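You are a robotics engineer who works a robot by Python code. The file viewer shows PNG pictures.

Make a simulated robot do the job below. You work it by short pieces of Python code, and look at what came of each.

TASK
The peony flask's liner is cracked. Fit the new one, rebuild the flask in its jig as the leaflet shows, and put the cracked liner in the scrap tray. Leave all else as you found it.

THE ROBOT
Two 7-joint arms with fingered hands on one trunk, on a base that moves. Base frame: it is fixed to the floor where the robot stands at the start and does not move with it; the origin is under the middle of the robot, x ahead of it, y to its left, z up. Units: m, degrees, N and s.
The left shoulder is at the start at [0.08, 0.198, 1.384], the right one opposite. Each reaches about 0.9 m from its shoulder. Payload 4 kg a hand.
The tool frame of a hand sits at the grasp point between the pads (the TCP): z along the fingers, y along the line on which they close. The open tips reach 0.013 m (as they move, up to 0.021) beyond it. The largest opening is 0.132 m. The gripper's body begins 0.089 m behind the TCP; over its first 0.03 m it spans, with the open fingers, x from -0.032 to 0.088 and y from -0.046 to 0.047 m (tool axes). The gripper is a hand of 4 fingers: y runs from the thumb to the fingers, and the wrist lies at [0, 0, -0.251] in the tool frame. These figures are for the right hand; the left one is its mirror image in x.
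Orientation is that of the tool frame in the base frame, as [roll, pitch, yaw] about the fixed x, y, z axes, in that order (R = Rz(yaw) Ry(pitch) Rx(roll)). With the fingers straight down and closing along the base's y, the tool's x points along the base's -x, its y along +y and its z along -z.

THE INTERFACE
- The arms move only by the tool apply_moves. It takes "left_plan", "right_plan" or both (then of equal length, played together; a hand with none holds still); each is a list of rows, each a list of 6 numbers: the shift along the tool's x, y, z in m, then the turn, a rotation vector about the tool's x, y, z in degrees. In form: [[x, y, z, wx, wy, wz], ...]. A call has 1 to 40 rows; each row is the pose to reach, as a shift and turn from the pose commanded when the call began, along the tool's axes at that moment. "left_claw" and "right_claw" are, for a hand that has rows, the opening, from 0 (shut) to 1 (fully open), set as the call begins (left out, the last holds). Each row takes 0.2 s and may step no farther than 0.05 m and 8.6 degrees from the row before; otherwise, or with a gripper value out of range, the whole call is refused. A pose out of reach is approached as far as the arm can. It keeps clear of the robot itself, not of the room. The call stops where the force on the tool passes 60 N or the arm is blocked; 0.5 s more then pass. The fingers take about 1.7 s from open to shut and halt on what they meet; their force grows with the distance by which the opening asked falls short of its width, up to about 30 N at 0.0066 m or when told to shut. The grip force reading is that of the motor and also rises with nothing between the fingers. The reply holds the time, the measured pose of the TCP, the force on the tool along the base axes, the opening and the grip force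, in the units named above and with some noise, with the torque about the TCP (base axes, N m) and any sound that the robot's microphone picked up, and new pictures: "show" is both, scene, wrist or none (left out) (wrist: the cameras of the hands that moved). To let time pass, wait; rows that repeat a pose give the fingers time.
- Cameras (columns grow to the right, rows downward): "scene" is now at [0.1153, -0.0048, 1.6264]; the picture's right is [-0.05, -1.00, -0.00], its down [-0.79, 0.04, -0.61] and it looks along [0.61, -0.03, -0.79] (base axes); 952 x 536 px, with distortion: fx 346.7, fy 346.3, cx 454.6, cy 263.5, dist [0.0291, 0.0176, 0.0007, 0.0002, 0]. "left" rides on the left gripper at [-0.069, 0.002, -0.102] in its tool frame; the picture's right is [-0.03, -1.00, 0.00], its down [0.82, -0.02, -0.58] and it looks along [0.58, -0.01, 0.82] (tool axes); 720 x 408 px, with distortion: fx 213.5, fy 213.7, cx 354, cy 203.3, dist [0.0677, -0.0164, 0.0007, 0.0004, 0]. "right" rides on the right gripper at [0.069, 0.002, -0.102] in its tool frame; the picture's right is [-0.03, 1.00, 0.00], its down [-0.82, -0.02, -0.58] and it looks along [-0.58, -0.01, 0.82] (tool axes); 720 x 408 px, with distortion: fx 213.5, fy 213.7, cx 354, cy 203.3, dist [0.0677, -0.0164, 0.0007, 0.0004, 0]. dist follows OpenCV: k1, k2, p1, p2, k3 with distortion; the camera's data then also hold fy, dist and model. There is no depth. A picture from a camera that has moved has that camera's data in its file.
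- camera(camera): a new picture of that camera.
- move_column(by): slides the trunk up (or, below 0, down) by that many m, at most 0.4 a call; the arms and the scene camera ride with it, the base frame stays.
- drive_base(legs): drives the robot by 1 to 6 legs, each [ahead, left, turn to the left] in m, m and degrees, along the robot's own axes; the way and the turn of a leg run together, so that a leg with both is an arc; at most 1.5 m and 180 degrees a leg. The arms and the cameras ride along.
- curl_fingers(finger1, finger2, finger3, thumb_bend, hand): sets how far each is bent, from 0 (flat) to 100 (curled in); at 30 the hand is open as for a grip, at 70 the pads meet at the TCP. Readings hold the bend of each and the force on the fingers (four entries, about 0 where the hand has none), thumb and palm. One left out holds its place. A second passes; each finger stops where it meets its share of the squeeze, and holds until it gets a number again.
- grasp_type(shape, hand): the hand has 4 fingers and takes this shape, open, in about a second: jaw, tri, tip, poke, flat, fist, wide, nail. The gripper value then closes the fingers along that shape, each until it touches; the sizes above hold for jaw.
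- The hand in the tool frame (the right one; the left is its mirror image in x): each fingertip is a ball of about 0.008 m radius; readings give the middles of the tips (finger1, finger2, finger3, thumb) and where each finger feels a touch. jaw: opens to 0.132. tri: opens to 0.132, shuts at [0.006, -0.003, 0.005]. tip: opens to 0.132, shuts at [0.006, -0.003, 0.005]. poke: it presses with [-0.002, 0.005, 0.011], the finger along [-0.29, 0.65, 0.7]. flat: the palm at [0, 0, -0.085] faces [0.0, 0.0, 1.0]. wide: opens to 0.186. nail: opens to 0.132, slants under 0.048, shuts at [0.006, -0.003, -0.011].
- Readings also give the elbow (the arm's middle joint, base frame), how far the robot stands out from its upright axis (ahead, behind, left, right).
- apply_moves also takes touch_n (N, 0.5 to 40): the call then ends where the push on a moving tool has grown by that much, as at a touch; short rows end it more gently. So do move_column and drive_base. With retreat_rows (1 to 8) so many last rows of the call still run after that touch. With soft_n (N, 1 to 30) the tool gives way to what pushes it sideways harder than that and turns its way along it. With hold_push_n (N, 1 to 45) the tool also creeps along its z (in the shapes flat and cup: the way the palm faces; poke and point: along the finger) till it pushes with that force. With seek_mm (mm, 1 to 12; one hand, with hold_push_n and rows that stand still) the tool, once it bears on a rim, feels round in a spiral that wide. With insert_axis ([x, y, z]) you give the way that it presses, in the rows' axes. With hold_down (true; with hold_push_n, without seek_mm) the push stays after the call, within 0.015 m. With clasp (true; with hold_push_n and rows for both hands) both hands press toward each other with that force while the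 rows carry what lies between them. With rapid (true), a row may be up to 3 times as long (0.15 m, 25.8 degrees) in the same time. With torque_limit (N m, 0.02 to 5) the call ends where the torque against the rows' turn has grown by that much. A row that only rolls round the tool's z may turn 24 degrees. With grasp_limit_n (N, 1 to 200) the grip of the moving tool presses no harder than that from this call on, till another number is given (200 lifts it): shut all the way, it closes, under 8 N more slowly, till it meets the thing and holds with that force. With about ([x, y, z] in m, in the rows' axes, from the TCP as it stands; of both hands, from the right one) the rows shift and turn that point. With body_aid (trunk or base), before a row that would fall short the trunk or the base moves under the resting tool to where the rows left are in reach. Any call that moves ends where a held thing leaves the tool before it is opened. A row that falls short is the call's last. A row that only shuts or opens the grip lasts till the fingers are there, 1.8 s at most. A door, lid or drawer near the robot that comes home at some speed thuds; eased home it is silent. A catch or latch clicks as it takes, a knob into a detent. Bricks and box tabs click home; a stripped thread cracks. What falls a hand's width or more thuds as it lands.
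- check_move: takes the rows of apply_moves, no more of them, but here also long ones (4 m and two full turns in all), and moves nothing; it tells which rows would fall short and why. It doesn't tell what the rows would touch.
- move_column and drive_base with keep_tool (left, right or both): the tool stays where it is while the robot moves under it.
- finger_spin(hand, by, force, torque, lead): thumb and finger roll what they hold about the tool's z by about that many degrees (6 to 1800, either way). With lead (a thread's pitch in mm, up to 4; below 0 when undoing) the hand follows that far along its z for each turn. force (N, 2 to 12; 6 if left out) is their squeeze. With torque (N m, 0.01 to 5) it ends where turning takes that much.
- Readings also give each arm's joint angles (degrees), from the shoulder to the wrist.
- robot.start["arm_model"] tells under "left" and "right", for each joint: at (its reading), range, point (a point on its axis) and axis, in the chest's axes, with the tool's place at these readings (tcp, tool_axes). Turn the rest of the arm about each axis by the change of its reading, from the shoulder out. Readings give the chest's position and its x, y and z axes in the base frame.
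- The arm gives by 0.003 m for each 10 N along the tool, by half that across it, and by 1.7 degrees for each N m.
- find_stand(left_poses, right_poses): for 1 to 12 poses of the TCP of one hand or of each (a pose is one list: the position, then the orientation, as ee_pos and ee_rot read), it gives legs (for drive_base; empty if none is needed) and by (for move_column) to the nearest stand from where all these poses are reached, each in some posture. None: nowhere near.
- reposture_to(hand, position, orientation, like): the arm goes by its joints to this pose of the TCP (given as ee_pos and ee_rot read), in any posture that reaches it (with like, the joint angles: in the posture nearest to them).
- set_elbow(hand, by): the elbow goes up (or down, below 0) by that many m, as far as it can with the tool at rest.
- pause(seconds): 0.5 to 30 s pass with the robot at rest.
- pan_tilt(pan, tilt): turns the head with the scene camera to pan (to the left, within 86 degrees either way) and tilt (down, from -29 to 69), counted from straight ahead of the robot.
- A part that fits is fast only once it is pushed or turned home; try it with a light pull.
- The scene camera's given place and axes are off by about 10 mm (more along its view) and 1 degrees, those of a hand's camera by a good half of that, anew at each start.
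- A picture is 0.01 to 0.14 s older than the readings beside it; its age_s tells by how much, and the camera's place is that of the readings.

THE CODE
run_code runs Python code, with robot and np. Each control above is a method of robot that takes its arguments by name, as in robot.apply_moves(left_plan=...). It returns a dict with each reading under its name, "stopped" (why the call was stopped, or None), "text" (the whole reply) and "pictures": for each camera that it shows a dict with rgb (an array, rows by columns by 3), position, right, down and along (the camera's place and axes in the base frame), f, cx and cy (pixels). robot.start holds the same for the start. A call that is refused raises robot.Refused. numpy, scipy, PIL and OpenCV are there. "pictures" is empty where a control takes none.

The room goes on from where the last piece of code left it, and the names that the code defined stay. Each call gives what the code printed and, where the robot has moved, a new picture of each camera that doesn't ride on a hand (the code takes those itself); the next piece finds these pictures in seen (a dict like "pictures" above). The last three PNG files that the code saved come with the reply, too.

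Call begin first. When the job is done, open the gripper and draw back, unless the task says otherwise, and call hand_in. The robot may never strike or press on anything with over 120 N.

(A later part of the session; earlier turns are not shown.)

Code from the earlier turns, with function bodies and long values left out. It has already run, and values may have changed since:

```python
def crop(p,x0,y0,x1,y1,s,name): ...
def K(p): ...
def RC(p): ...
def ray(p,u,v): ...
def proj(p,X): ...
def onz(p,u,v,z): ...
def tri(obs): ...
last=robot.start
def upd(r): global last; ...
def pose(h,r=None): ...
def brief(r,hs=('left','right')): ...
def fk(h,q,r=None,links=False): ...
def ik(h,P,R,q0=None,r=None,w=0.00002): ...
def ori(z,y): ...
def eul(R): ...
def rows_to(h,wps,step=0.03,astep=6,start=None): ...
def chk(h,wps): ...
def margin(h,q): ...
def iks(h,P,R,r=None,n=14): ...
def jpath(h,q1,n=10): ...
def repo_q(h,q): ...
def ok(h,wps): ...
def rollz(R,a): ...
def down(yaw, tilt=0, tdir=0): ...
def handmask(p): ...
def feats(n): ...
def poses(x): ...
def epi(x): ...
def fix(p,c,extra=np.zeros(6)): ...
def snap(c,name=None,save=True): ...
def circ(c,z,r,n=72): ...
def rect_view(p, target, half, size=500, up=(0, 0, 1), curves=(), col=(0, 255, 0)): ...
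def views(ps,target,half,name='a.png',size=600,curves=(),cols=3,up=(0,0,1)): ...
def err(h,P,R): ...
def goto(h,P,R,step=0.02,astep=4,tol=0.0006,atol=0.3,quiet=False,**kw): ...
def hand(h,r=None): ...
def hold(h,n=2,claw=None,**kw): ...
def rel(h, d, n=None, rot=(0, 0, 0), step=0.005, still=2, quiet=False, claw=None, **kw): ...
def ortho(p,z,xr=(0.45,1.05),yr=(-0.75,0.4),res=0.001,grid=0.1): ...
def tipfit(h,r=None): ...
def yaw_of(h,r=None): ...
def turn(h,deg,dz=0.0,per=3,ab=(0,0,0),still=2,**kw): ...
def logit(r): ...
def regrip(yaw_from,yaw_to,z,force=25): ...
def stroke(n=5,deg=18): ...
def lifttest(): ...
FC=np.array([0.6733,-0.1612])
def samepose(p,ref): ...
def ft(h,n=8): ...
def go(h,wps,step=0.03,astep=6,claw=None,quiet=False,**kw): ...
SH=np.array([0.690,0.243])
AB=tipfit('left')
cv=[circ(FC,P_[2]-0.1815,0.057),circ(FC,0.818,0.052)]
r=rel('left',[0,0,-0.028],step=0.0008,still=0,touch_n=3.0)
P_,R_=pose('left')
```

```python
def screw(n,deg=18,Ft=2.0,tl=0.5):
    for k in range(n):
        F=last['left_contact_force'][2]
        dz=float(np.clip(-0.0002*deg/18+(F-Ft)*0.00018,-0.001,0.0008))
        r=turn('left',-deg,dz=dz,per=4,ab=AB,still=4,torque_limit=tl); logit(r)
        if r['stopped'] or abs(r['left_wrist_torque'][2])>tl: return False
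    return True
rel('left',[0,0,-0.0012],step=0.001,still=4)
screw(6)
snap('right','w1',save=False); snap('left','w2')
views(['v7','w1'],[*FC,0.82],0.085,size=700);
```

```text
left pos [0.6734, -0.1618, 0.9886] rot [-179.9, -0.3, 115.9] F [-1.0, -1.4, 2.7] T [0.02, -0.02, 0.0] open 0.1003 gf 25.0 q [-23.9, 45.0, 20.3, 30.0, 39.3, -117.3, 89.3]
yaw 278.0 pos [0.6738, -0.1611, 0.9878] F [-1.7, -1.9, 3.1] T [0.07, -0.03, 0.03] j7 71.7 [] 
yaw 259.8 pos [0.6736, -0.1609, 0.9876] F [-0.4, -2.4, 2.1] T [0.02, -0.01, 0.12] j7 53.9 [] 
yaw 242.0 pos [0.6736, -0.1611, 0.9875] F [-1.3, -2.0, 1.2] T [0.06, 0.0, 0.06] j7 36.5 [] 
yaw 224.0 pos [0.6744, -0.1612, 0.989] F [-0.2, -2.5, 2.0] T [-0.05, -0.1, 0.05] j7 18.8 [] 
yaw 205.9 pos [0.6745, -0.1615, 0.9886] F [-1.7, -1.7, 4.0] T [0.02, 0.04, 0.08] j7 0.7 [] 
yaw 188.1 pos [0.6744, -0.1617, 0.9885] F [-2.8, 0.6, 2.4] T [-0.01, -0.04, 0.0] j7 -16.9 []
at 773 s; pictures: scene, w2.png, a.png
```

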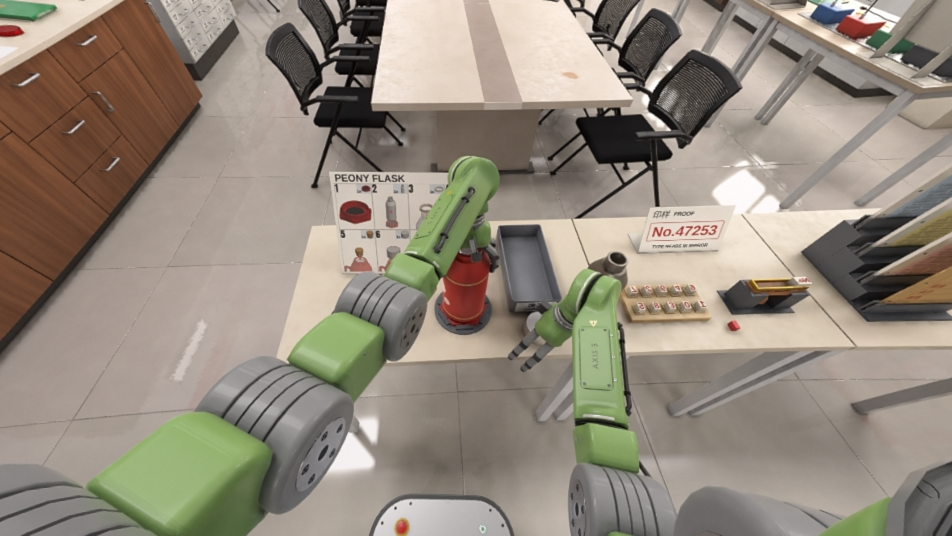

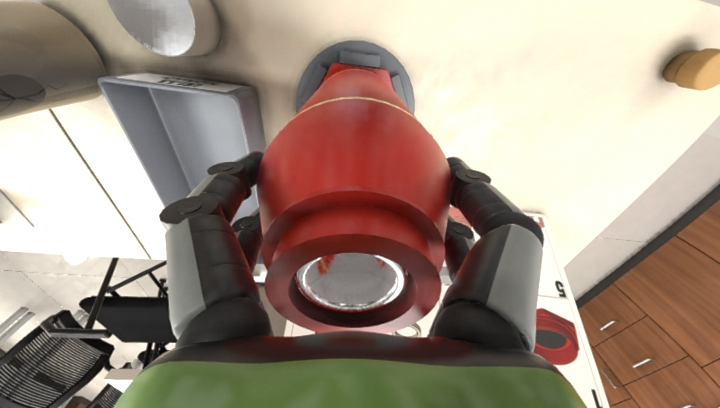

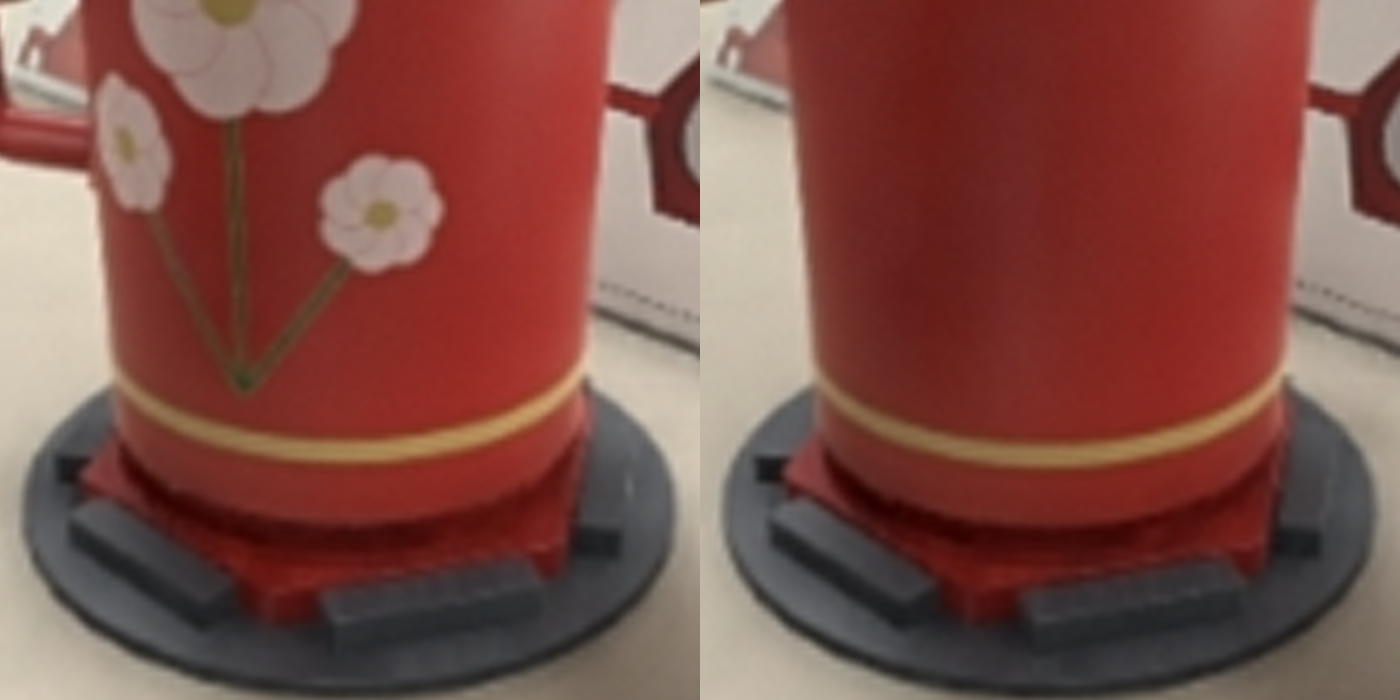

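```python
rel('left',[-0.0005,-0.0003,0],step=0.001,still=3)
screw(5,deg=18.8)
r=rel('left',[0,0,0.002],step=0.001,still=5)
r=rel('left',[0,0,0.001],step=0.001,still=5)
r=rel('left',[0,0,-0.0022],step=0.001,still=5)
snap('right','w3',save=False); snap('left','w4')
views(['v7','w3'],[*FC,0.82],0.085,size=700);
```

```text
left pos [0.6745, -0.1617, 0.9885] rot [180.0, -0.1, 8.1] F [-2.4, -0.5, 3.6] T [-0.01, -0.03, -0.06] open 0.1003 gf 24.9 q [-23.9, 46.8, 12.6, 37.9, 40.9, -120.1, -16.9]
yaw 169.5 pos [0.6738, -0.1617, 0.9872] F [-0.8, 0.3, 2.9] T [-0.05, -0.01, 0.02] j7 -35.3 [] 
yaw 150.3 pos [0.674, -0.1612, 0.9872] F [-1.8, 0.2, 0.0] T [-0.1, 0.0, 0.03] j7 -54.5 [] 
yaw 131.5 pos [0.6744, -0.161, 0.987] F [-2.3, -1.8, 0.1] T [-0.07, 0.07, 0.02] j7 -73.2 [] 
yaw 113.0 pos [0.6729, -0.162, 0.9862] F [-1.0, 0.7, 2.1] T [-0.05, -0.06, 0.06] j7 -91.3 [] 
yaw 94.0 pos [0.6729, -0.1618, 0.986] F [-2.9, 0.0, -0.6] T [-0.05, -0.03, 0.02] j7 -110.1 [] 
left pos [0.6727, -0.1617, 0.9861] rot [179.8, 0.0, -86.0] F [0.2, 0.9, -1.9] T [-0.05, -0.09, 0.04] open 0.1004 gf 25.0 q [-23.9, 48.9, 6.8, 42.7, 42.1, -122.1, -109.8]
left pos [0.6729, -0.1624, 0.9865] rot [179.8, 0.0, -86.0] F [0.2, 0.2, -5.0] T [-0.05, 0.0, 0.08] open 0.1004 gf 25.1 q [-24.0, 49.0, 6.9, 42.6, 42.1, -122.2, -109.7]
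left pos [0.6727, -0.1621, 0.9861] rot [179.8, 0.0, -86.0] F [0.7, 1.9, 0.4] T [-0.04, -0.01, 0.01] open 0.1004 gf 25.0 q [-24.0, 49.1, 6.7, 42.5, 41.9, -121.9, -109.9]
at 790 s; pictures: scene, w4.png, a.png
```

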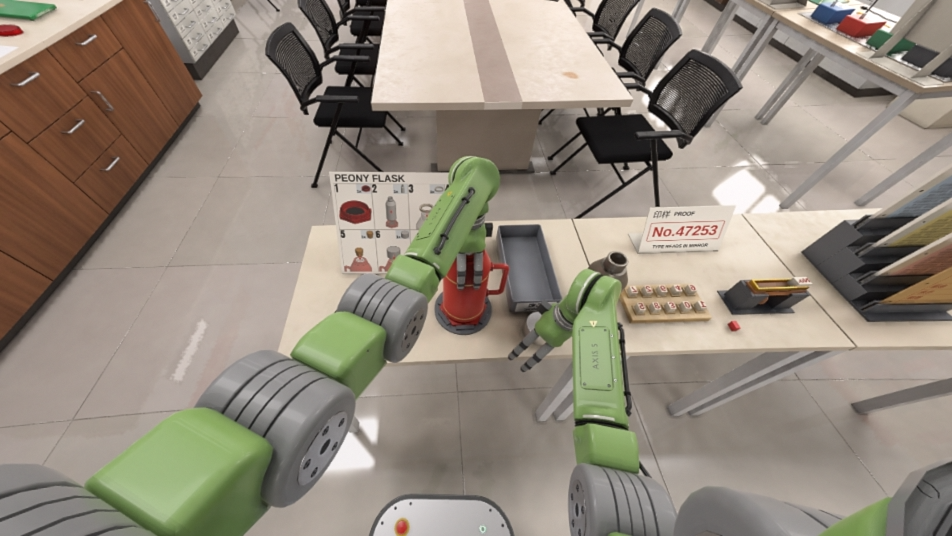

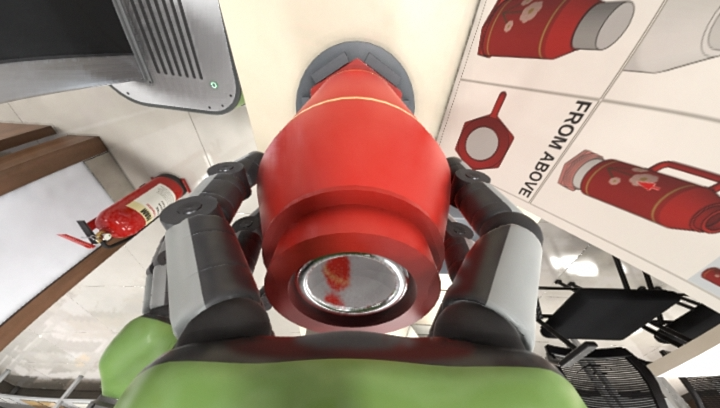

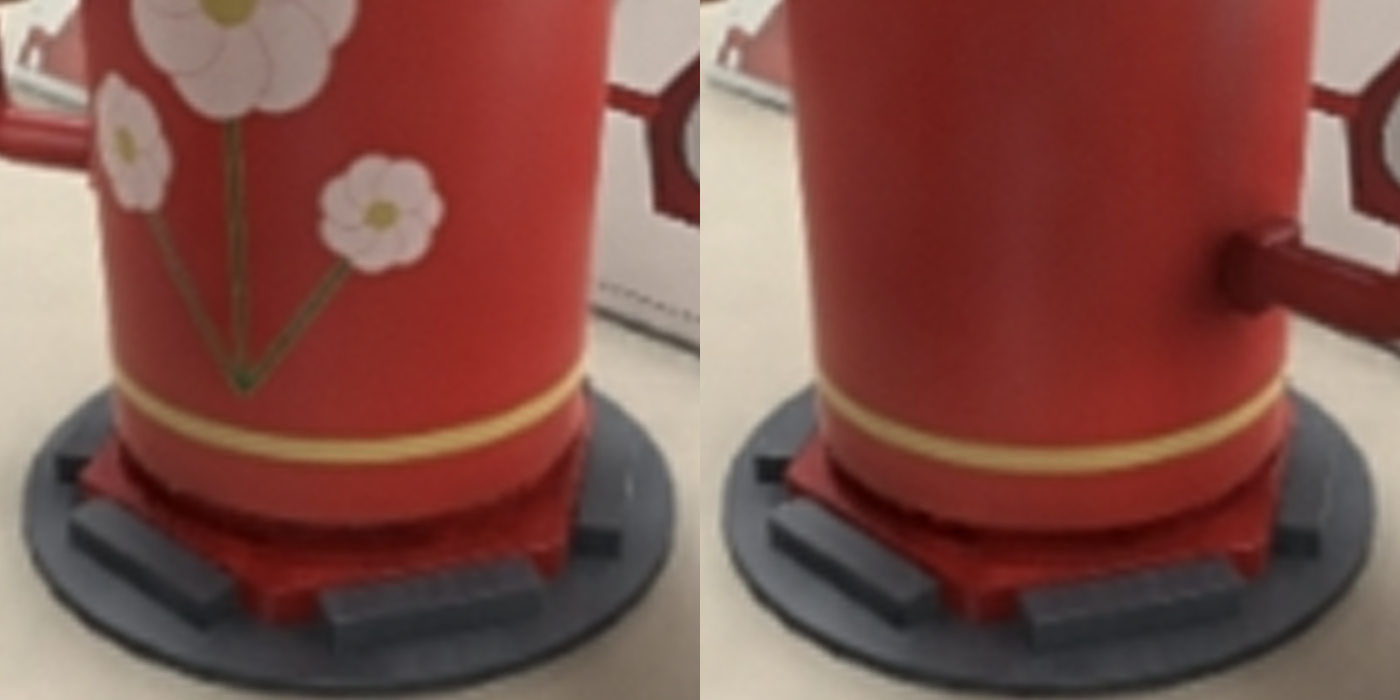

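```python
FC=np.array([0.6735,-0.1614])
for z in (0.9855,0.9835):
    AB=regrip(94,274,z)
    okk=screw(10,deg=18,Ft=1.0,tl=0.4)
    if not okk: break
snap('right','w5',save=False); snap('left','w6')
views(['j0','w5'],[*FC,0.82],0.085,size=700);
```

```text
left pos [0.6725, -0.1625, 0.9864] rot [179.8, 0.1, -86.1] F [0.3, -0.3, 0.7] T [-0.02, -0.02, -0.02] open 0.1314 gf 0.0 q [-24.0, 49.3, 6.7, 42.4, 42.0, -121.9, -109.9]
  ff [0.0, 0.1, 0.1, 0.0, 0.1, 0.0] bend [30.0, 30.0, 30.0, 30.0] tips [[-0.0187, 0.0745, 0.005], [0.0183, 0.0741, 0.0064], [0.0169, -0.0741, 0.0054], [-0.0177, -0.0731, 0.0053]]
   ["left joints allow a turn about the tool's z of: [60.0, -290.0]"]
left pos [0.6734, -0.1609, 0.9856] rot [179.9, -0.1, 93.9] F [-0.6, 0.6, -0.8] T [0.0, 0.01, 0.01] open 0.1314 gf 0.2 q [-23.8, 43.2, 30.2, 17.5, 35.7, -110.4, 63.7]
left pos [0.6733, -0.1607, 0.9853] rot [179.9, -0.1, 93.9] F [-0.2, -0.2, 0.4] T [0.0, 0.0, -0.01] open 0.1004 gf 24.7 q [-23.8, 43.2, 30.3, 17.5, 35.7, -110.4, 63.6]
  ff [23.0, 21.5, 22.3, 0.1, 21.9, 0.0] bend [40.0, 40.0, 40.0, 41.0] tips [[-0.0181, 0.0582, 0.0047], [0.0179, 0.058, 0.0059], [0.0178, -0.0582, 0.005], [-0.0187, -0.0579, 0.0064]]
   ["left joints allow a turn about the tool's z of: [240.0, -110.0]"]
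  tip circle (tool) [-0.0002 -0.      0.0055] r 0.0608 world [ 0.6733 -0.1609  0.9798]
yaw 256.2 pos [0.6746, -0.1607, 0.9859] F [-1.3, 0.1, 0.1] T [0.0, -0.01, 0.04] j7 46.1 [] 
yaw 237.8 pos [0.6759, -0.1613, 0.983] F [-0.6, 1.2, 0.0] T [0.03, 0.0, 0.02] j7 28.4 [] 
yaw 220.2 pos [0.6755, -0.1611, 0.9825] F [1.3, 0.0, 2.5] T [-0.03, -0.02, 0.05] j7 11.3 [] 
yaw 202.0 pos [0.6737, -0.1617, 0.9842] F [-0.4, 0.3, 0.1] T [0.02, 0.06, 0.03] j7 -6.2 [] 
yaw 184.2 pos [0.6741, -0.1622, 0.984] F [-1.0, 1.5, 0.6] T [-0.02, 0.06, 0.0] j7 -23.7 [] 
yaw 166.3 pos [0.6733, -0.1626, 0.9842] F [1.3, -0.2, -0.2] T [0.01, 0.02, 0.02] j7 -41.1 [] 
yaw 147.9 pos [0.6738, -0.1621, 0.9843] F [-2.0, -0.8, -0.7] T [-0.07, 0.1, -0.01] j7 -59.3 [] 
yaw 129.9 pos [0.6735, -0.1617, 0.9844] F [-0.5, -2.1, 0.6] T [-0.05, 0.08, 0.04] j7 -77.0 [] 
yaw 111.8 pos [0.6741, -0.163, 0.9835] F [-1.4, -0.8, 0.4] T [0.0, 0.06, 0.11] j7 -94.5 [] 
yaw 94.1 pos [0.6739, -0.1632, 0.9833] F [-2.4, 0.0, 0.3] T [0.0, 0.09, -0.01] j7 -112.0 [] 
left pos [0.6745, -0.1632, 0.9833] rot [-179.9, -0.1, -85.9] F [-0.1, 0.2, -1.2] T [0.01, -0.04, -0.01] open 0.1319 gf 0.1 q [-23.9, 46.4, 14.7, 34.9, 39.9, -118.0, -112.0]
  ff [0.0, 0.0, 0.0, 0.0, 0.0, 0.1] bend [30.0, 30.0, 30.0, 30.0] tips [[-0.0183, 0.073, 0.004], [0.0175, 0.0738, 0.0055], [0.0181, -0.0744, 0.0047], [-0.018, -0.0741, 0.0063]]
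   ["left joints allow a turn about the tool's z of: [60.0, -290.0]"]
left pos [0.6729, -0.161, 0.9845] rot [-180.0, 0.1, 94.0] F [0.1, -0.1, 0.6] T [0.0, -0.01, -0.02] open 0.1319 gf 0.0 q [-23.8, 44.8, 35.3, 6.1, 32.7, -103.9, 60.5]
left pos [0.6727, -0.1609, 0.9841] rot [180.0, -0.2, 93.9] F [1.7, 0.6, 0.0] T [-0.09, 0.01, -0.03] open 0.1004 gf 25.1 q [-24.0, 45.1, 35.0, 6.0, 32.4, -104.0, 60.7]
  ff [23.0, 22.3, 22.1, 0.0, 22.0, 0.0] bend [40.0, 40.0, 39.0, 41.0] tips [[-0.0178, 0.0578, 0.0049], [0.0172, 0.0577, 0.006], [0.0183, -0.0595, 0.0061], [-0.0188, -0.0592, 0.0061]]
   ["left joints allow a turn about the tool's z of: [240.0, -110.0]"]
  tip circle (tool) [-0.0001 -0.001   0.0058] r 0.0613 world [ 0.6717 -0.161   0.9783]
yaw 256.1 pos [0.6743, -0.1615, 0.9838] F [-1.8, 0.0, -0.5] T [-0.03, 0.01, 0.07] j7 43.3 [] 
yaw 238.0 pos [0.6743, -0.1618, 0.9835] F [-2.6, 0.2, 2.3] T [-0.05, 0.0, 0.04] j7 25.8 [] 
yaw 220.0 pos [0.6732, -0.1624, 0.9827] F [0.8, 0.3, 0.3] T [-0.11, -0.11, 0.04] j7 8.6 [] 
yaw 202.2 pos [0.6732, -0.1626, 0.9825] F [-2.2, 0.3, -0.8] T [-0.04, 0.02, 0.04] j7 -8.7 [] 
yaw 183.6 pos [0.6731, -0.1626, 0.9824] F [-2.4, 0.3, 0.2] T [-0.01, 0.07, 0.03] j7 -26.4 [] 
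yaw 165.7 pos [0.6731, -0.1631, 0.9844] F [1.0, 0.3, 0.1] T [0.0, 0.01, 0.09] j7 -43.6 [] 
yaw 148.0 pos [0.6729, -0.1631, 0.9842] F [1.9, 0.9, -0.1] T [0.0, 0.01, 0.02] j7 -60.8 [] 
yaw 129.7 pos [0.673, -0.163, 0.9839] F [-1.0, 0.4, 3.1] T [-0.05, 0.03, 0.05] j7 -78.8 [] 
yaw 112.0 pos [0.6722, -0.1626, 0.9811] F [1.4, 0.9, 2.4] T [-0.01, -0.01, 0.07] j7 -95.8 [] 
yaw 93.6 pos [0.672, -0.1623, 0.981] F [1.3, -0.3, -0.1] T [-0.06, -0.05, 0.11] j7 -113.5 []
at 866 s; pictures: scene, w6.png, a.png
```

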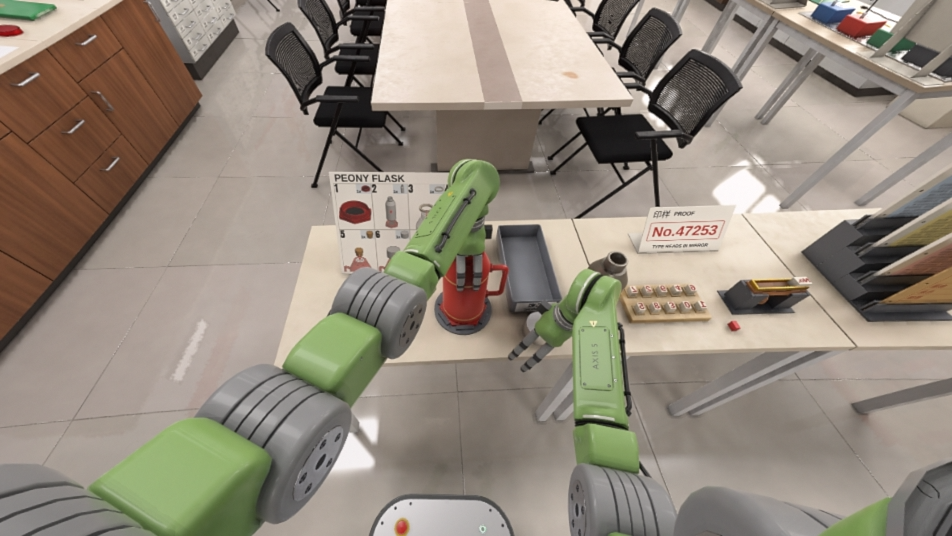

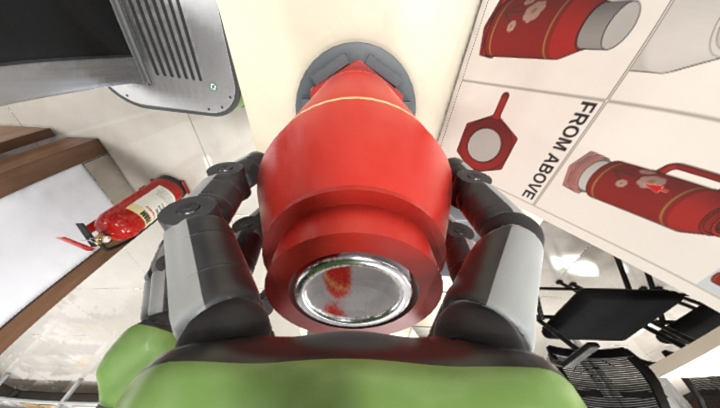

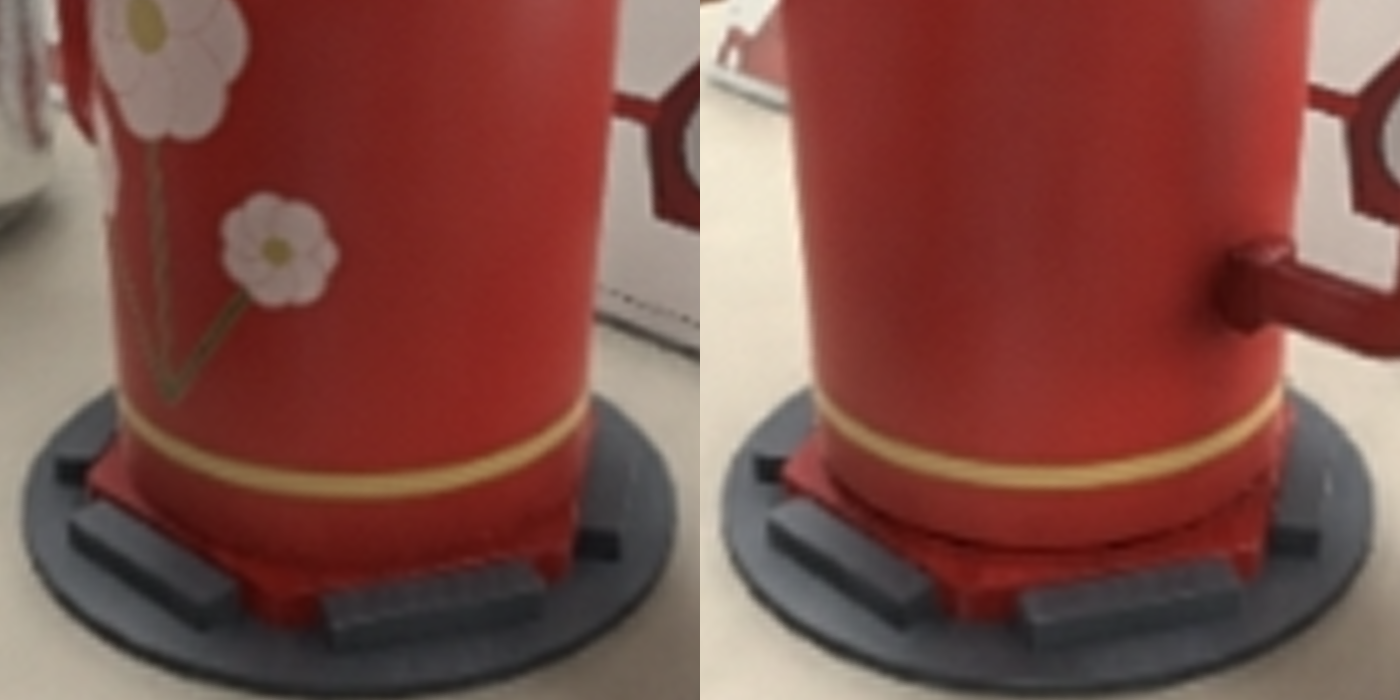

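```python
AB=regrip(94,274,0.9815)
okk=screw(7,deg=18.5,Ft=1.0,tl=0.4)
for k in range(14):
    if abs(last['left_wrist_torque'][2])>0.55 or yaw_of('left')<100: break
    r=turn('left',-4,dz=-0.00004,per=1.5,ab=AB,still=4,torque_limit=0.6)
    if r['stopped']: break
snap('right','w7',save=False); snap('left','w8')
views(['j0','w7'],[*FC,0.82],0.085,size=700);
```

```text
left pos [0.6713, -0.1615, 0.9819] rot [179.8, 0.4, -86.5] F [-0.9, -0.3, -0.2] T [-0.01, 0.0, 0.0] open 0.1312 gf 0.0 q [-24.1, 44.0, 21.5, 28.9, 38.3, -115.9, -113.4]
  ff [0.1, 0.0, 0.0, 0.0, 0.0, 0.0] bend [30.0, 30.0, 30.0, 30.0] tips [[-0.0182, 0.0744, 0.0055], [0.0187, 0.0734, 0.0057], [0.0178, -0.0743, 0.0053], [-0.0185, -0.0748, 0.005]]
   ["left joints allow a turn about the tool's z of: [60.0, -290.0]"]
left pos [0.6732, -0.1623, 0.9812] rot [-179.6, 0.1, 94.0] F [-1.6, -0.8, -0.3] T [0.0, -0.01, 0.0] open 0.1312 gf 0.0 q [-23.9, 46.1, 35.3, 3.0, 31.9, -101.7, 59.6]
left pos [0.6735, -0.1621, 0.9816] rot [-179.6, 0.2, 93.9] F [1.0, -0.9, 0.8] T [-0.01, 0.02, -0.02] open 0.1012 gf 25.1 q [-23.8, 46.1, 35.4, 3.0, 31.9, -101.8, 59.5]
  ff [23.5, 23.4, 21.6, 0.1, 23.7, 0.0] bend [40.0, 40.0, 39.0, 41.0] tips [[-0.0182, 0.0579, 0.0067], [0.0186, 0.0578, 0.0061], [0.0183, -0.0599, 0.0059], [-0.019, -0.0576, 0.0057]]
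   ["left joints allow a turn about the tool's z of: [240.0, -110.0]"]
  tip circle (tool) [ 0.0017 -0.0005  0.0061] r 0.0612 world [ 0.6728 -0.1605  0.9755]
yaw 255.5 pos [0.6733, -0.1621, 0.9814] F [2.0, 0.5, -1.0] T [-0.02, 0.03, -0.05] j7 41.9 [] 
yaw 237.2 pos [0.6731, -0.1619, 0.9811] F [1.6, -2.4, 2.0] T [-0.03, -0.02, 0.0] j7 24.3 [] 
yaw 218.6 pos [0.6728, -0.1621, 0.981] F [1.4, 0.6, -0.3] T [0.02, -0.01, 0.02] j7 6.6 [] 
yaw 199.9 pos [0.6715, -0.1634, 0.9807] F [3.3, -0.9, 0.5] T [0.17, 0.05, -0.05] j7 -11.4 [] 
yaw 181.8 pos [0.6728, -0.1603, 0.9813] F [1.0, -1.8, 0.4] T [0.0, 0.0, 0.05] j7 -29.0 [] 
yaw 163.1 pos [0.6721, -0.1617, 0.9809] F [0.6, -2.0, -0.5] T [0.06, -0.03, 0.02] j7 -47.1 [] 
yaw 144.8 pos [0.6721, -0.1616, 0.9807] F [0.9, -2.2, 0.3] T [0.15, -0.09, 0.0] j7 -64.8 [] 
yaw 140.9 pos [0.6721, -0.1617, 0.9805] F [0.9, -3.2, 2.4] T [0.03, -0.04, 0.1] j7 -68.6 [] 
yaw 137.2 pos [0.6721, -0.1617, 0.9804] F [0.9, -3.2, 3.4] T [0.0, -0.02, 0.23] j7 -72.3 [] 
yaw 133.0 pos [0.672, -0.1613, 0.9805] F [1.3, -2.0, 2.3] T [0.06, -0.18, 0.34] j7 -76.3 [] 
yaw 129.2 pos [0.6722, -0.1614, 0.9804] F [1.0, -2.6, 2.2] T [0.05, -0.03, 0.43] j7 -80.0 [] 
yaw 125.6 pos [0.6713, -0.1605, 0.9809] F [0.2, -3.8, 2.2] T [0.0, -0.14, 0.49] j7 -83.6 [] 
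yaw 121.6 pos [0.6716, -0.1606, 0.9808] F [-0.1, -2.8, 2.2] T [0.01, -0.01, 0.63] j7 -87.5 []
at 909 s; pictures: scene, w8.png, a.png
```

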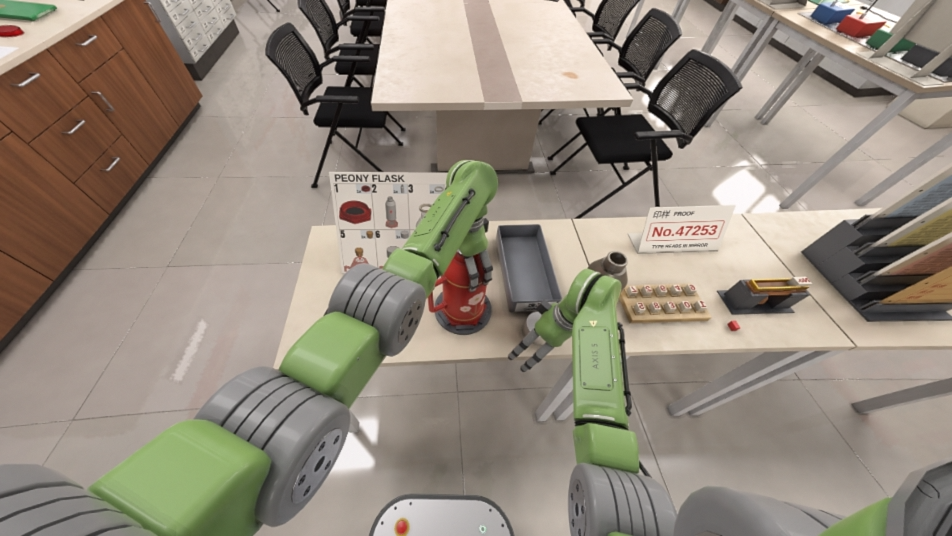

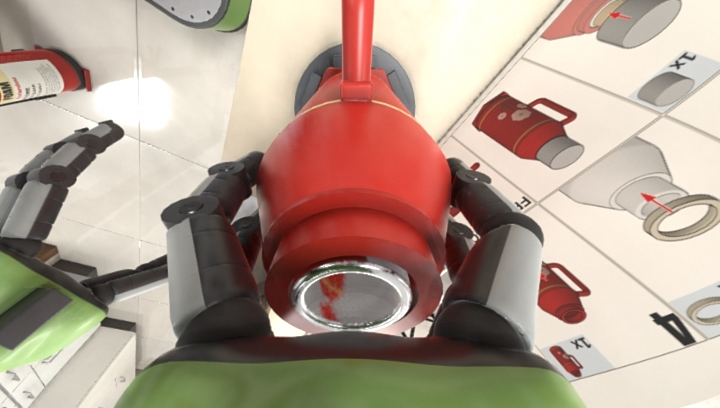

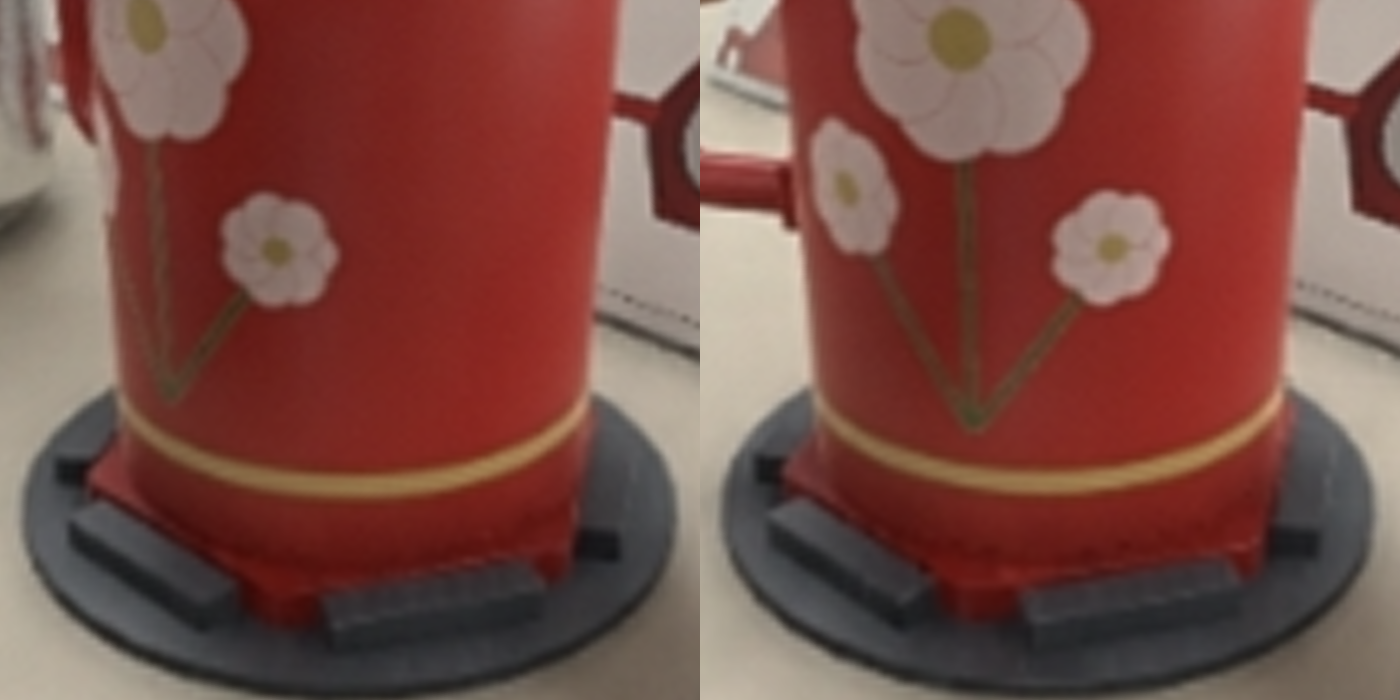

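```python
rel('left',[0.0003,-0.001,0.0003],step=0.001,still=3)
for k in range(12):
    r=turn('left',-1.2,per=0.6,ab=AB,still=4,torque_limit=0.4)
    if r['stopped'] or abs(r['left_wrist_torque'][2])>0.92: break
hand('left')
```

```text
left pos [0.6717, -0.1607, 0.9808] rot [-179.9, -0.1, -58.4] F [0.5, -2.4, 2.0] T [0.01, -0.01, 0.64] open 0.1011 gf 24.7 q [-23.7, 42.9, 25.7, 23.9, 37.0, -112.8, -87.5]
yaw 120.4 pos [0.673, -0.1609, 0.9808] F [1.0, -2.1, 0.1] T [-0.09, -0.04, 0.59] j7 -88.7 [] 
yaw 119.2 pos [0.6729, -0.1608, 0.9808] F [0.4, -4.1, 0.1] T [-0.06, -0.08, 0.65] j7 -89.9 [] 
yaw 118.1 pos [0.6732, -0.1608, 0.9807] F [-1.3, -3.6, 1.7] T [-0.07, -0.01, 0.73] j7 -91.1 [] 
yaw 116.7 pos [0.6729, -0.1606, 0.9807] F [1.0, -4.6, 2.9] T [-0.03, -0.02, 0.7] j7 -92.4 [] 
yaw 115.8 pos [0.6732, -0.1606, 0.9808] F [-1.1, -3.2, 0.0] T [-0.06, 0.01, 0.68] j7 -93.3 [] 
yaw 114.3 pos [0.673, -0.1609, 0.9807] F [0.2, -0.6, 0.7] T [-0.03, -0.07, 0.75] j7 -94.6 [] 
yaw 113.5 pos [0.6728, -0.1609, 0.9807] F [0.7, -2.9, -0.1] T [-0.04, -0.08, 0.69] j7 -95.4 [] 
yaw 113.6 pos [0.6725, -0.1613, 0.9806] F [2.3, -0.7, 0.2] T [-0.02, -0.07, 0.34] j7 -95.1 [] stopped in row 3 (left hand): the torque grew by the amount asked; the commanded pose is now the measured one
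  ff [23.6, 23.7, 25.3, 0.0, 23.5, 0.0] bend [40.0, 40.0, 39.0, 41.0] tips [[-0.0182, 0.0576, 0.0054], [0.0179, 0.0579, 0.0051], [0.018, -0.0584, 0.0056], [-0.0181, -0.0582, 0.0051]]
   ["left joints allow a turn about the tool's z of: [80.0, -270.0]", 'stopped in row 3 (left hand): the torque grew by the amount asked; the commanded pose is now the measured one']
at 923 s; pictures: scene
```

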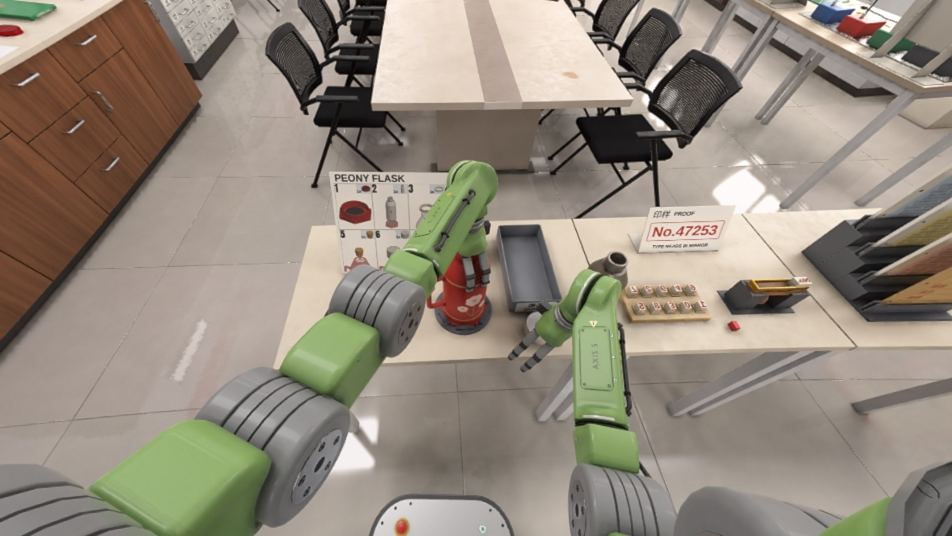

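```python
def unscrew(total,deg=20,Ft=-1.5):
    n=int(np.ceil(total/deg)); deg=total/n
    for k in range(n):
        F=last['left_contact_force'][2]
        dz=float(np.clip(0.0002*deg/18+(F-Ft)*0.00015,-0.0006,0.0008))
        r=turn('left',deg,dz=dz,per=4,ab=AB,still=3,torque_limit=1.2)
        assert not r['stopped']
AB=tipfit('left'); AB[2]=0
turn('left',10,per=1.5,ab=AB,torque_limit=1.6)
unscrew(364-yaw_of('left'))
AB=regrip(364,184,0.9835)
unscrew(180)
snap('right','x1',save=False)
views(['j0','x1'],[*FC,0.82],0.085,size=600);
```

```text
tip circle (tool) [ 0.0003 -0.0003  0.0053] r 0.0608 world [ 0.6729 -0.1615  0.9753]
yaw 121.8 pos [0.6726, -0.1612, 0.9807] F [1.7, -3.1, -0.2] T [-0.03, -0.06, -0.72] j7 -87.3 [] 
yaw 141.1 pos [0.6721, -0.1611, 0.9811] F [0.9, -0.2, -0.3] T [-0.02, -0.01, -0.2] j7 -68.6 [] 
yaw 160.0 pos [0.6722, -0.1609, 0.9814] F [0.4, -1.8, 0.4] T [-0.05, -0.06, -0.02] j7 -50.5 [] 
yaw 178.8 pos [0.6721, -0.1611, 0.9816] F [0.5, -2.6, 0.1] T [-0.08, -0.04, -0.09] j7 -32.6 [] 
yaw 197.1 pos [0.6719, -0.1625, 0.9824] F [1.0, -2.1, 0.0] T [-0.15, -0.1, -0.04] j7 -15.0 [] 
yaw 215.8 pos [0.6736, -0.1607, 0.9827] F [-0.1, -1.2, -0.3] T [-0.09, -0.17, -0.08] j7 2.6 [] 
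yaw 234.7 pos [0.674, -0.1606, 0.9829] F [-0.5, -2.3, -0.8] T [-0.02, -0.07, -0.07] j7 20.6 [] 
yaw 253.3 pos [0.674, -0.1607, 0.9832] F [-0.2, -1.5, -2.4] T [-0.02, -0.12, -0.02] j7 38.5 [] 
yaw 271.9 pos [0.6715, -0.1611, 0.9811] F [1.0, -0.2, -2.0] T [-0.04, -0.05, -0.04] j7 57.2 [] 
yaw 290.2 pos [0.6742, -0.1592, 0.983] F [-0.2, -2.2, 0.8] T [-0.01, -0.04, -0.03] j7 75.3 [] 
yaw 309.1 pos [0.6716, -0.1598, 0.9816] F [0.9, -1.0, -5.2] T [0.0, -0.09, -0.05] j7 94.6 [] 
yaw 327.8 pos [0.6717, -0.1598, 0.9815] F [1.9, -0.2, -1.1] T [0.0, -0.02, -0.04] j7 113.0 [] 
yaw 346.5 pos [0.6717, -0.1595, 0.9818] F [1.0, 0.3, -2.9] T [0.0, -0.01, -0.03] j7 131.8 [] 
yaw 4.9 pos [0.672, -0.1601, 0.9827] F [0.6, -0.9, -2.7] T [-0.11, 0.0, -0.04] j7 150.1 [] 
left pos [0.6732, -0.16, 0.9842] rot [-179.9, 0.2, -175.0] F [-0.2, 0.5, 0.3] T [-0.01, -0.01, 0.01] open 0.1322 gf 0.1 q [-23.7, 45.2, 38.0, 1.1, 31.3, -101.2, 150.2]
  ff [0.1, 0.0, 0.0, 0.0, 0.0, 0.1] bend [30.0, 30.0, 30.0, 30.0] tips [[-0.0177, 0.0734, 0.0065], [0.0183, 0.0741, 0.0046], [0.0175, -0.0748, 0.005], [-0.0179, -0.0756, 0.0043]]
   ["left joints allow a turn about the tool's z of: [330.0, -20.0]"]
left pos [0.6737, -0.1616, 0.9831] rot [-179.8, 0.0, 4.1] F [0.7, 0.5, 0.6] T [0.03, -0.04, 0.02] open 0.1322 gf 0.2 q [-24.0, 44.1, 24.0, 24.9, 37.2, -113.6, -24.4]
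left pos [0.6738, -0.1619, 0.9833] rot [-179.8, 0.0, 4.1] F [0.5, -0.5, 0.1] T [0.04, 0.0, -0.02] open 0.1006 gf 25.2 q [-24.0, 44.1, 24.0, 24.9, 37.2, -113.5, -24.3]
  ff [23.7, 21.7, 21.9, 0.0, 22.5, 0.0] bend [40.0, 40.0, 39.0, 41.0] tips [[-0.0179, 0.0586, 0.005], [0.0181, 0.0575, 0.006], [0.0178, -0.0587, 0.006], [-0.0192, -0.0592, 0.0055]]
   ["left joints allow a turn about the tool's z of: [150.0, -200.0]"]
  tip circle (tool) [-0.0016 -0.0005  0.0056] r 0.0613 world [ 0.6722 -0.1615  0.9777]
yaw 203.6 pos [0.6751, -0.1615, 0.983] F [-0.8, -2.0, 0.4] T [-0.06, 0.01, -0.06] j7 -5.8 [] 
yaw 223.6 pos [0.6747, -0.1612, 0.9833] F [0.2, -2.2, -1.4] T [-0.03, -0.07, -0.02] j7 13.5 [] 
yaw 243.7 pos [0.6745, -0.1597, 0.9839] F [0.4, -2.1, 0.5] T [-0.04, -0.02, 0.0] j7 32.7 [] 
yaw 263.8 pos [0.6742, -0.1593, 0.9842] F [0.5, -2.1, -1.4] T [-0.06, 0.04, -0.04] j7 51.9 [] 
yaw 283.9 pos [0.6727, -0.1604, 0.9842] F [1.1, -1.0, -1.3] T [-0.02, 0.06, -0.02] j7 71.0 [] 
yaw 303.8 pos [0.6723, -0.1591, 0.9843] F [1.2, -0.9, -1.6] T [-0.03, -0.02, -0.04] j7 89.9 [] 
yaw 324.0 pos [0.6709, -0.161, 0.9845] F [2.0, -2.0, -0.1] T [-0.08, 0.05, -0.05] j7 109.5 [] 
yaw 343.9 pos [0.6707, -0.1614, 0.9848] F [1.7, 0.0, -3.0] T [-0.02, 0.02, -0.06] j7 129.6 [] 
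yaw 3.8 pos [0.6721, -0.1611, 0.9855] F [0.6, -0.1, -3.1] T [-0.13, 0.03, -0.01] j7 149.5 []
at 984 s; pictures: scene, a.png
```

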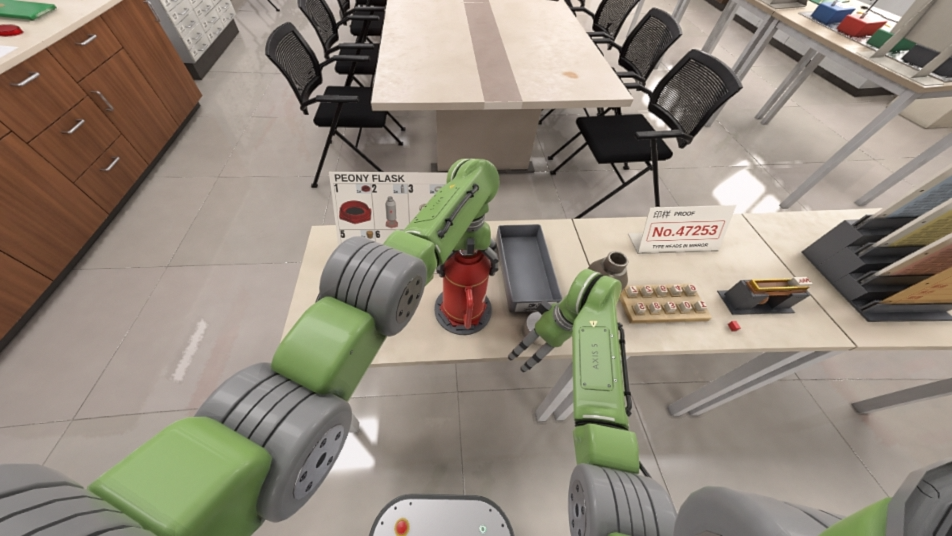

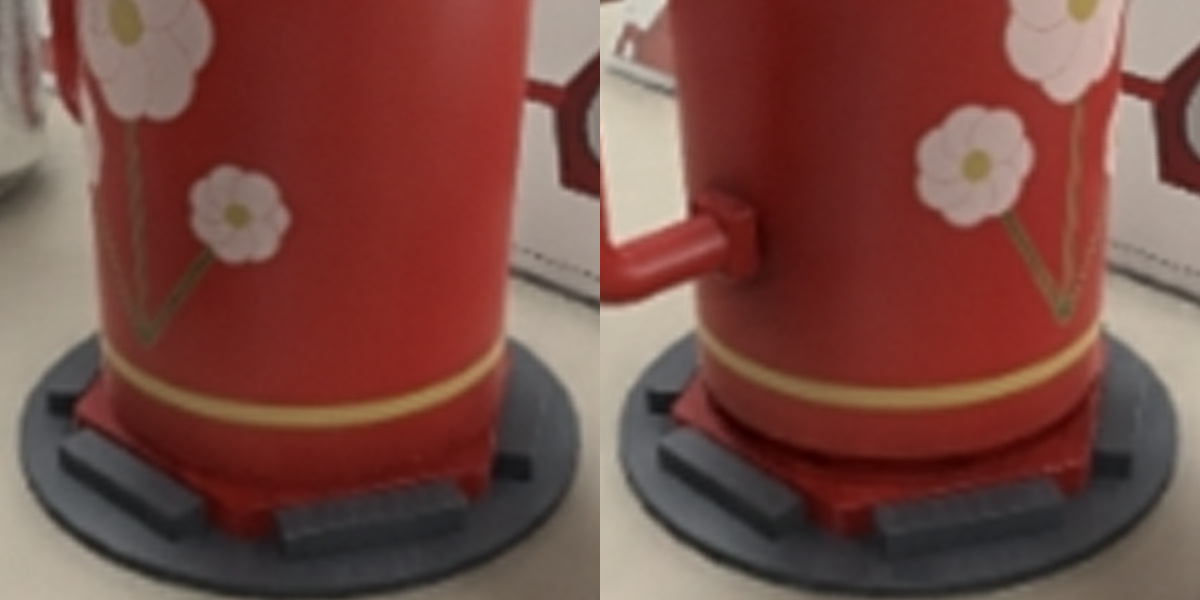

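```python
AB=regrip(364,184,0.9855)
unscrew(180)
AB=regrip(364,184,0.9875)
unscrew(126,Ft=-3.5)
free,tot=lifttest(); print(free,tot)
snap('right','x2',save=False); snap('left','x3')
views(['j0','x2'],[*FC,0.82],0.085,size=600);
```

```text
left pos [0.6712, -0.1616, 0.9862] rot [179.8, 0.3, -176.1] F [0.1, -1.4, -0.1] T [0.01, -0.01, -0.01] open 0.132 gf 0.1 q [-24.0, 44.5, 39.2, 1.0, 31.3, -101.7, 149.7]
  ff [0.0, 0.1, 0.1, 0.0, 0.0, 0.0] bend [30.0, 30.0, 30.0, 30.0] tips [[-0.0177, 0.0739, 0.0056], [0.0184, 0.0737, 0.006], [0.018, -0.0743, 0.0049], [-0.0196, -0.074, 0.005]]
   ["left joints allow a turn about the tool's z of: [330.0, -20.0]"]
left pos [0.6744, -0.1616, 0.9872] rot [-179.9, -0.3, 4.1] F [-0.8, 0.5, 0.9] T [0.01, 0.01, 0.01] open 0.132 gf 0.0 q [-23.9, 43.3, 25.5, 25.1, 37.6, -114.3, -24.0]
left pos [0.6741, -0.1616, 0.987] rot [-179.9, -0.3, 4.1] F [-0.3, 0.3, -0.5] T [0.03, 0.03, -0.01] open 0.0993 gf 24.9 q [-24.0, 43.3, 25.5, 25.0, 37.7, -114.4, -23.9]
  ff [23.3, 22.3, 22.6, 0.0, 22.0, 0.0] bend [40.0, 40.0, 40.0, 41.0] tips [[-0.0183, 0.0579, 0.0055], [0.0183, 0.0584, 0.0041], [0.0185, -0.0584, 0.0046], [-0.0192, -0.0581, 0.0051]]
   ["left joints allow a turn about the tool's z of: [150.0, -200.0]"]
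  tip circle (tool) [ 0.0004 -0.0001  0.0048] r 0.0611 world [ 0.6746 -0.1614  0.9822]
yaw 204.2 pos [0.6741, -0.1613, 0.9872] F [0.5, -0.5, 0.9] T [-0.07, -0.02, -0.02] j7 -4.7 [] 
yaw 224.0 pos [0.6739, -0.1612, 0.9874] F [2.0, 0.4, 0.4] T [-0.03, -0.05, -0.06] j7 14.4 [] 
yaw 244.2 pos [0.6744, -0.1613, 0.9873] F [0.1, -0.2, -1.8] T [-0.01, 0.06, -0.06] j7 33.7 [] 
yaw 263.8 pos [0.6747, -0.1616, 0.9875] F [-1.1, 1.3, 0.2] T [0.03, 0.06, -0.02] j7 52.3 [] 
yaw 284.1 pos [0.6746, -0.1612, 0.9878] F [-1.9, 0.4, -3.1] T [-0.02, 0.17, -0.06] j7 71.3 [] 
yaw 303.9 pos [0.6726, -0.1622, 0.9884] F [-0.9, 1.5, -0.5] T [-0.05, 0.03, -0.03] j7 90.4 [] 
yaw 324.2 pos [0.6735, -0.1606, 0.9896] F [-2.6, 1.3, -0.7] T [0.01, 0.03, -0.04] j7 110.0 [] 
yaw 344.2 pos [0.6732, -0.1615, 0.9894] F [-1.5, 0.3, -0.7] T [-0.04, 0.11, -0.08] j7 129.9 [] 
yaw 4.1 pos [0.6732, -0.1615, 0.9897] F [-1.9, 0.5, -0.8] T [-0.05, 0.04, -0.01] j7 149.7 [] 
left pos [0.6742, -0.1608, 0.9895] rot [179.8, 0.2, -175.9] F [1.7, -0.1, -0.5] T [0.01, 0.02, -0.01] open 0.1315 gf 0.1 q [-23.9, 46.0, 37.7, 1.0, 31.4, -101.9, 149.8]
  ff [0.1, 0.0, 0.0, 0.0, 0.1, 0.0] bend [30.0, 30.0, 30.0, 30.0] tips [[-0.0178, 0.0744, 0.005], [0.0183, 0.0732, 0.0061], [0.0183, -0.0732, 0.0051], [-0.019, -0.0753, 0.0046]]
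   ["left joints allow a turn about the tool's z of: [330.0, -20.0]"]
left pos [0.6741, -0.1604, 0.9866] rot [179.9, -0.2, 3.9] F [-0.8, 0.3, -0.5] T [0.0, -0.03, 0.0] open 0.1315 gf 0.1 q [-23.7, 43.5, 24.9, 25.4, 37.9, -114.6, -24.4]
left pos [0.6736, -0.1601, 0.9864] rot [179.9, -0.1, 3.7] F [1.1, -0.5, 0.7] T [0.0, 0.02, -0.05] open 0.1004 gf 25.2 q [-23.7, 43.3, 25.1, 25.5, 38.0, -114.8, -24.4]
  ff [21.5, 21.8, 21.5, 0.0, 21.4, 0.0] bend [38.0, 38.0, 41.0, 41.0] tips [[-0.018, 0.061, 0.0054], [0.0177, 0.0599, 0.0061], [0.0178, -0.0567, 0.0054], [-0.0189, -0.0557, 0.0057]]
   ["left joints allow a turn about the tool's z of: [150.0, -200.0]"]
  tip circle (tool) [-0.0004  0.002   0.0056] r 0.0611 world [ 0.6733 -0.1622  0.9808]
yaw 202.0 pos [0.6726, -0.1601, 0.986] F [0.9, 0.2, 0.5] T [-0.08, -0.02, -0.07] j7 -6.8 [] 
yaw 219.6 pos [0.6738, -0.16, 0.9864] F [-1.4, 0.6, -4.2] T [-0.02, 0.01, -0.04] j7 10.1 [] 
yaw 237.9 pos [0.6725, -0.1604, 0.9875] F [-1.7, 0.5, -2.8] T [0.04, 0.16, -0.06] j7 27.7 [] 
yaw 255.6 pos [0.6723, -0.1603, 0.9876] F [-1.2, 1.2, -2.5] T [-0.04, 0.04, -0.06] j7 44.5 [] 
yaw 273.7 pos [0.6721, -0.1612, 0.9888] F [-1.4, -0.2, -2.6] T [-0.04, -0.02, -0.07] j7 61.9 [] 
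yaw 291.7 pos [0.6712, -0.1617, 0.9885] F [-1.8, 0.4, -3.3] T [-0.01, 0.11, -0.06] j7 78.9 [] 
yaw 309.8 pos [0.672, -0.1618, 0.9883] F [0.6, -0.2, -2.8] T [-0.03, -0.02, -0.03] j7 96.1 [] 
left pos [0.673, -0.1619, 0.991] rot [-179.7, -0.1, 129.8] F [-0.4, 0.0, -2.1] T [-0.02, -0.02, -0.01] open 0.1004 gf 24.7 q [-24.0, 45.7, 37.6, 2.0, 32.4, -103.1, 96.1]
left pos [0.6722, -0.1627, 0.9923] rot [-179.7, -0.1, 129.8] F [-0.4, 0.1, -2.6] T [-0.04, -0.03, -0.01] open 0.1004 gf 25.1 q [-24.0, 45.9, 37.5, 2.0, 32.4, -103.1, 96.1]
left pos [0.6718, -0.1623, 0.9933] rot [-179.7, -0.1, 129.8] F [-0.2, 0.9, -2.9] T [-0.02, -0.01, 0.03] open 0.1004 gf 25.5 q [-23.9, 45.2, 38.7, 1.7, 32.6, -103.5, 96.3]
True 0.0045000000000000005
at 1050 s; pictures: scene, x3.png, a.png
```

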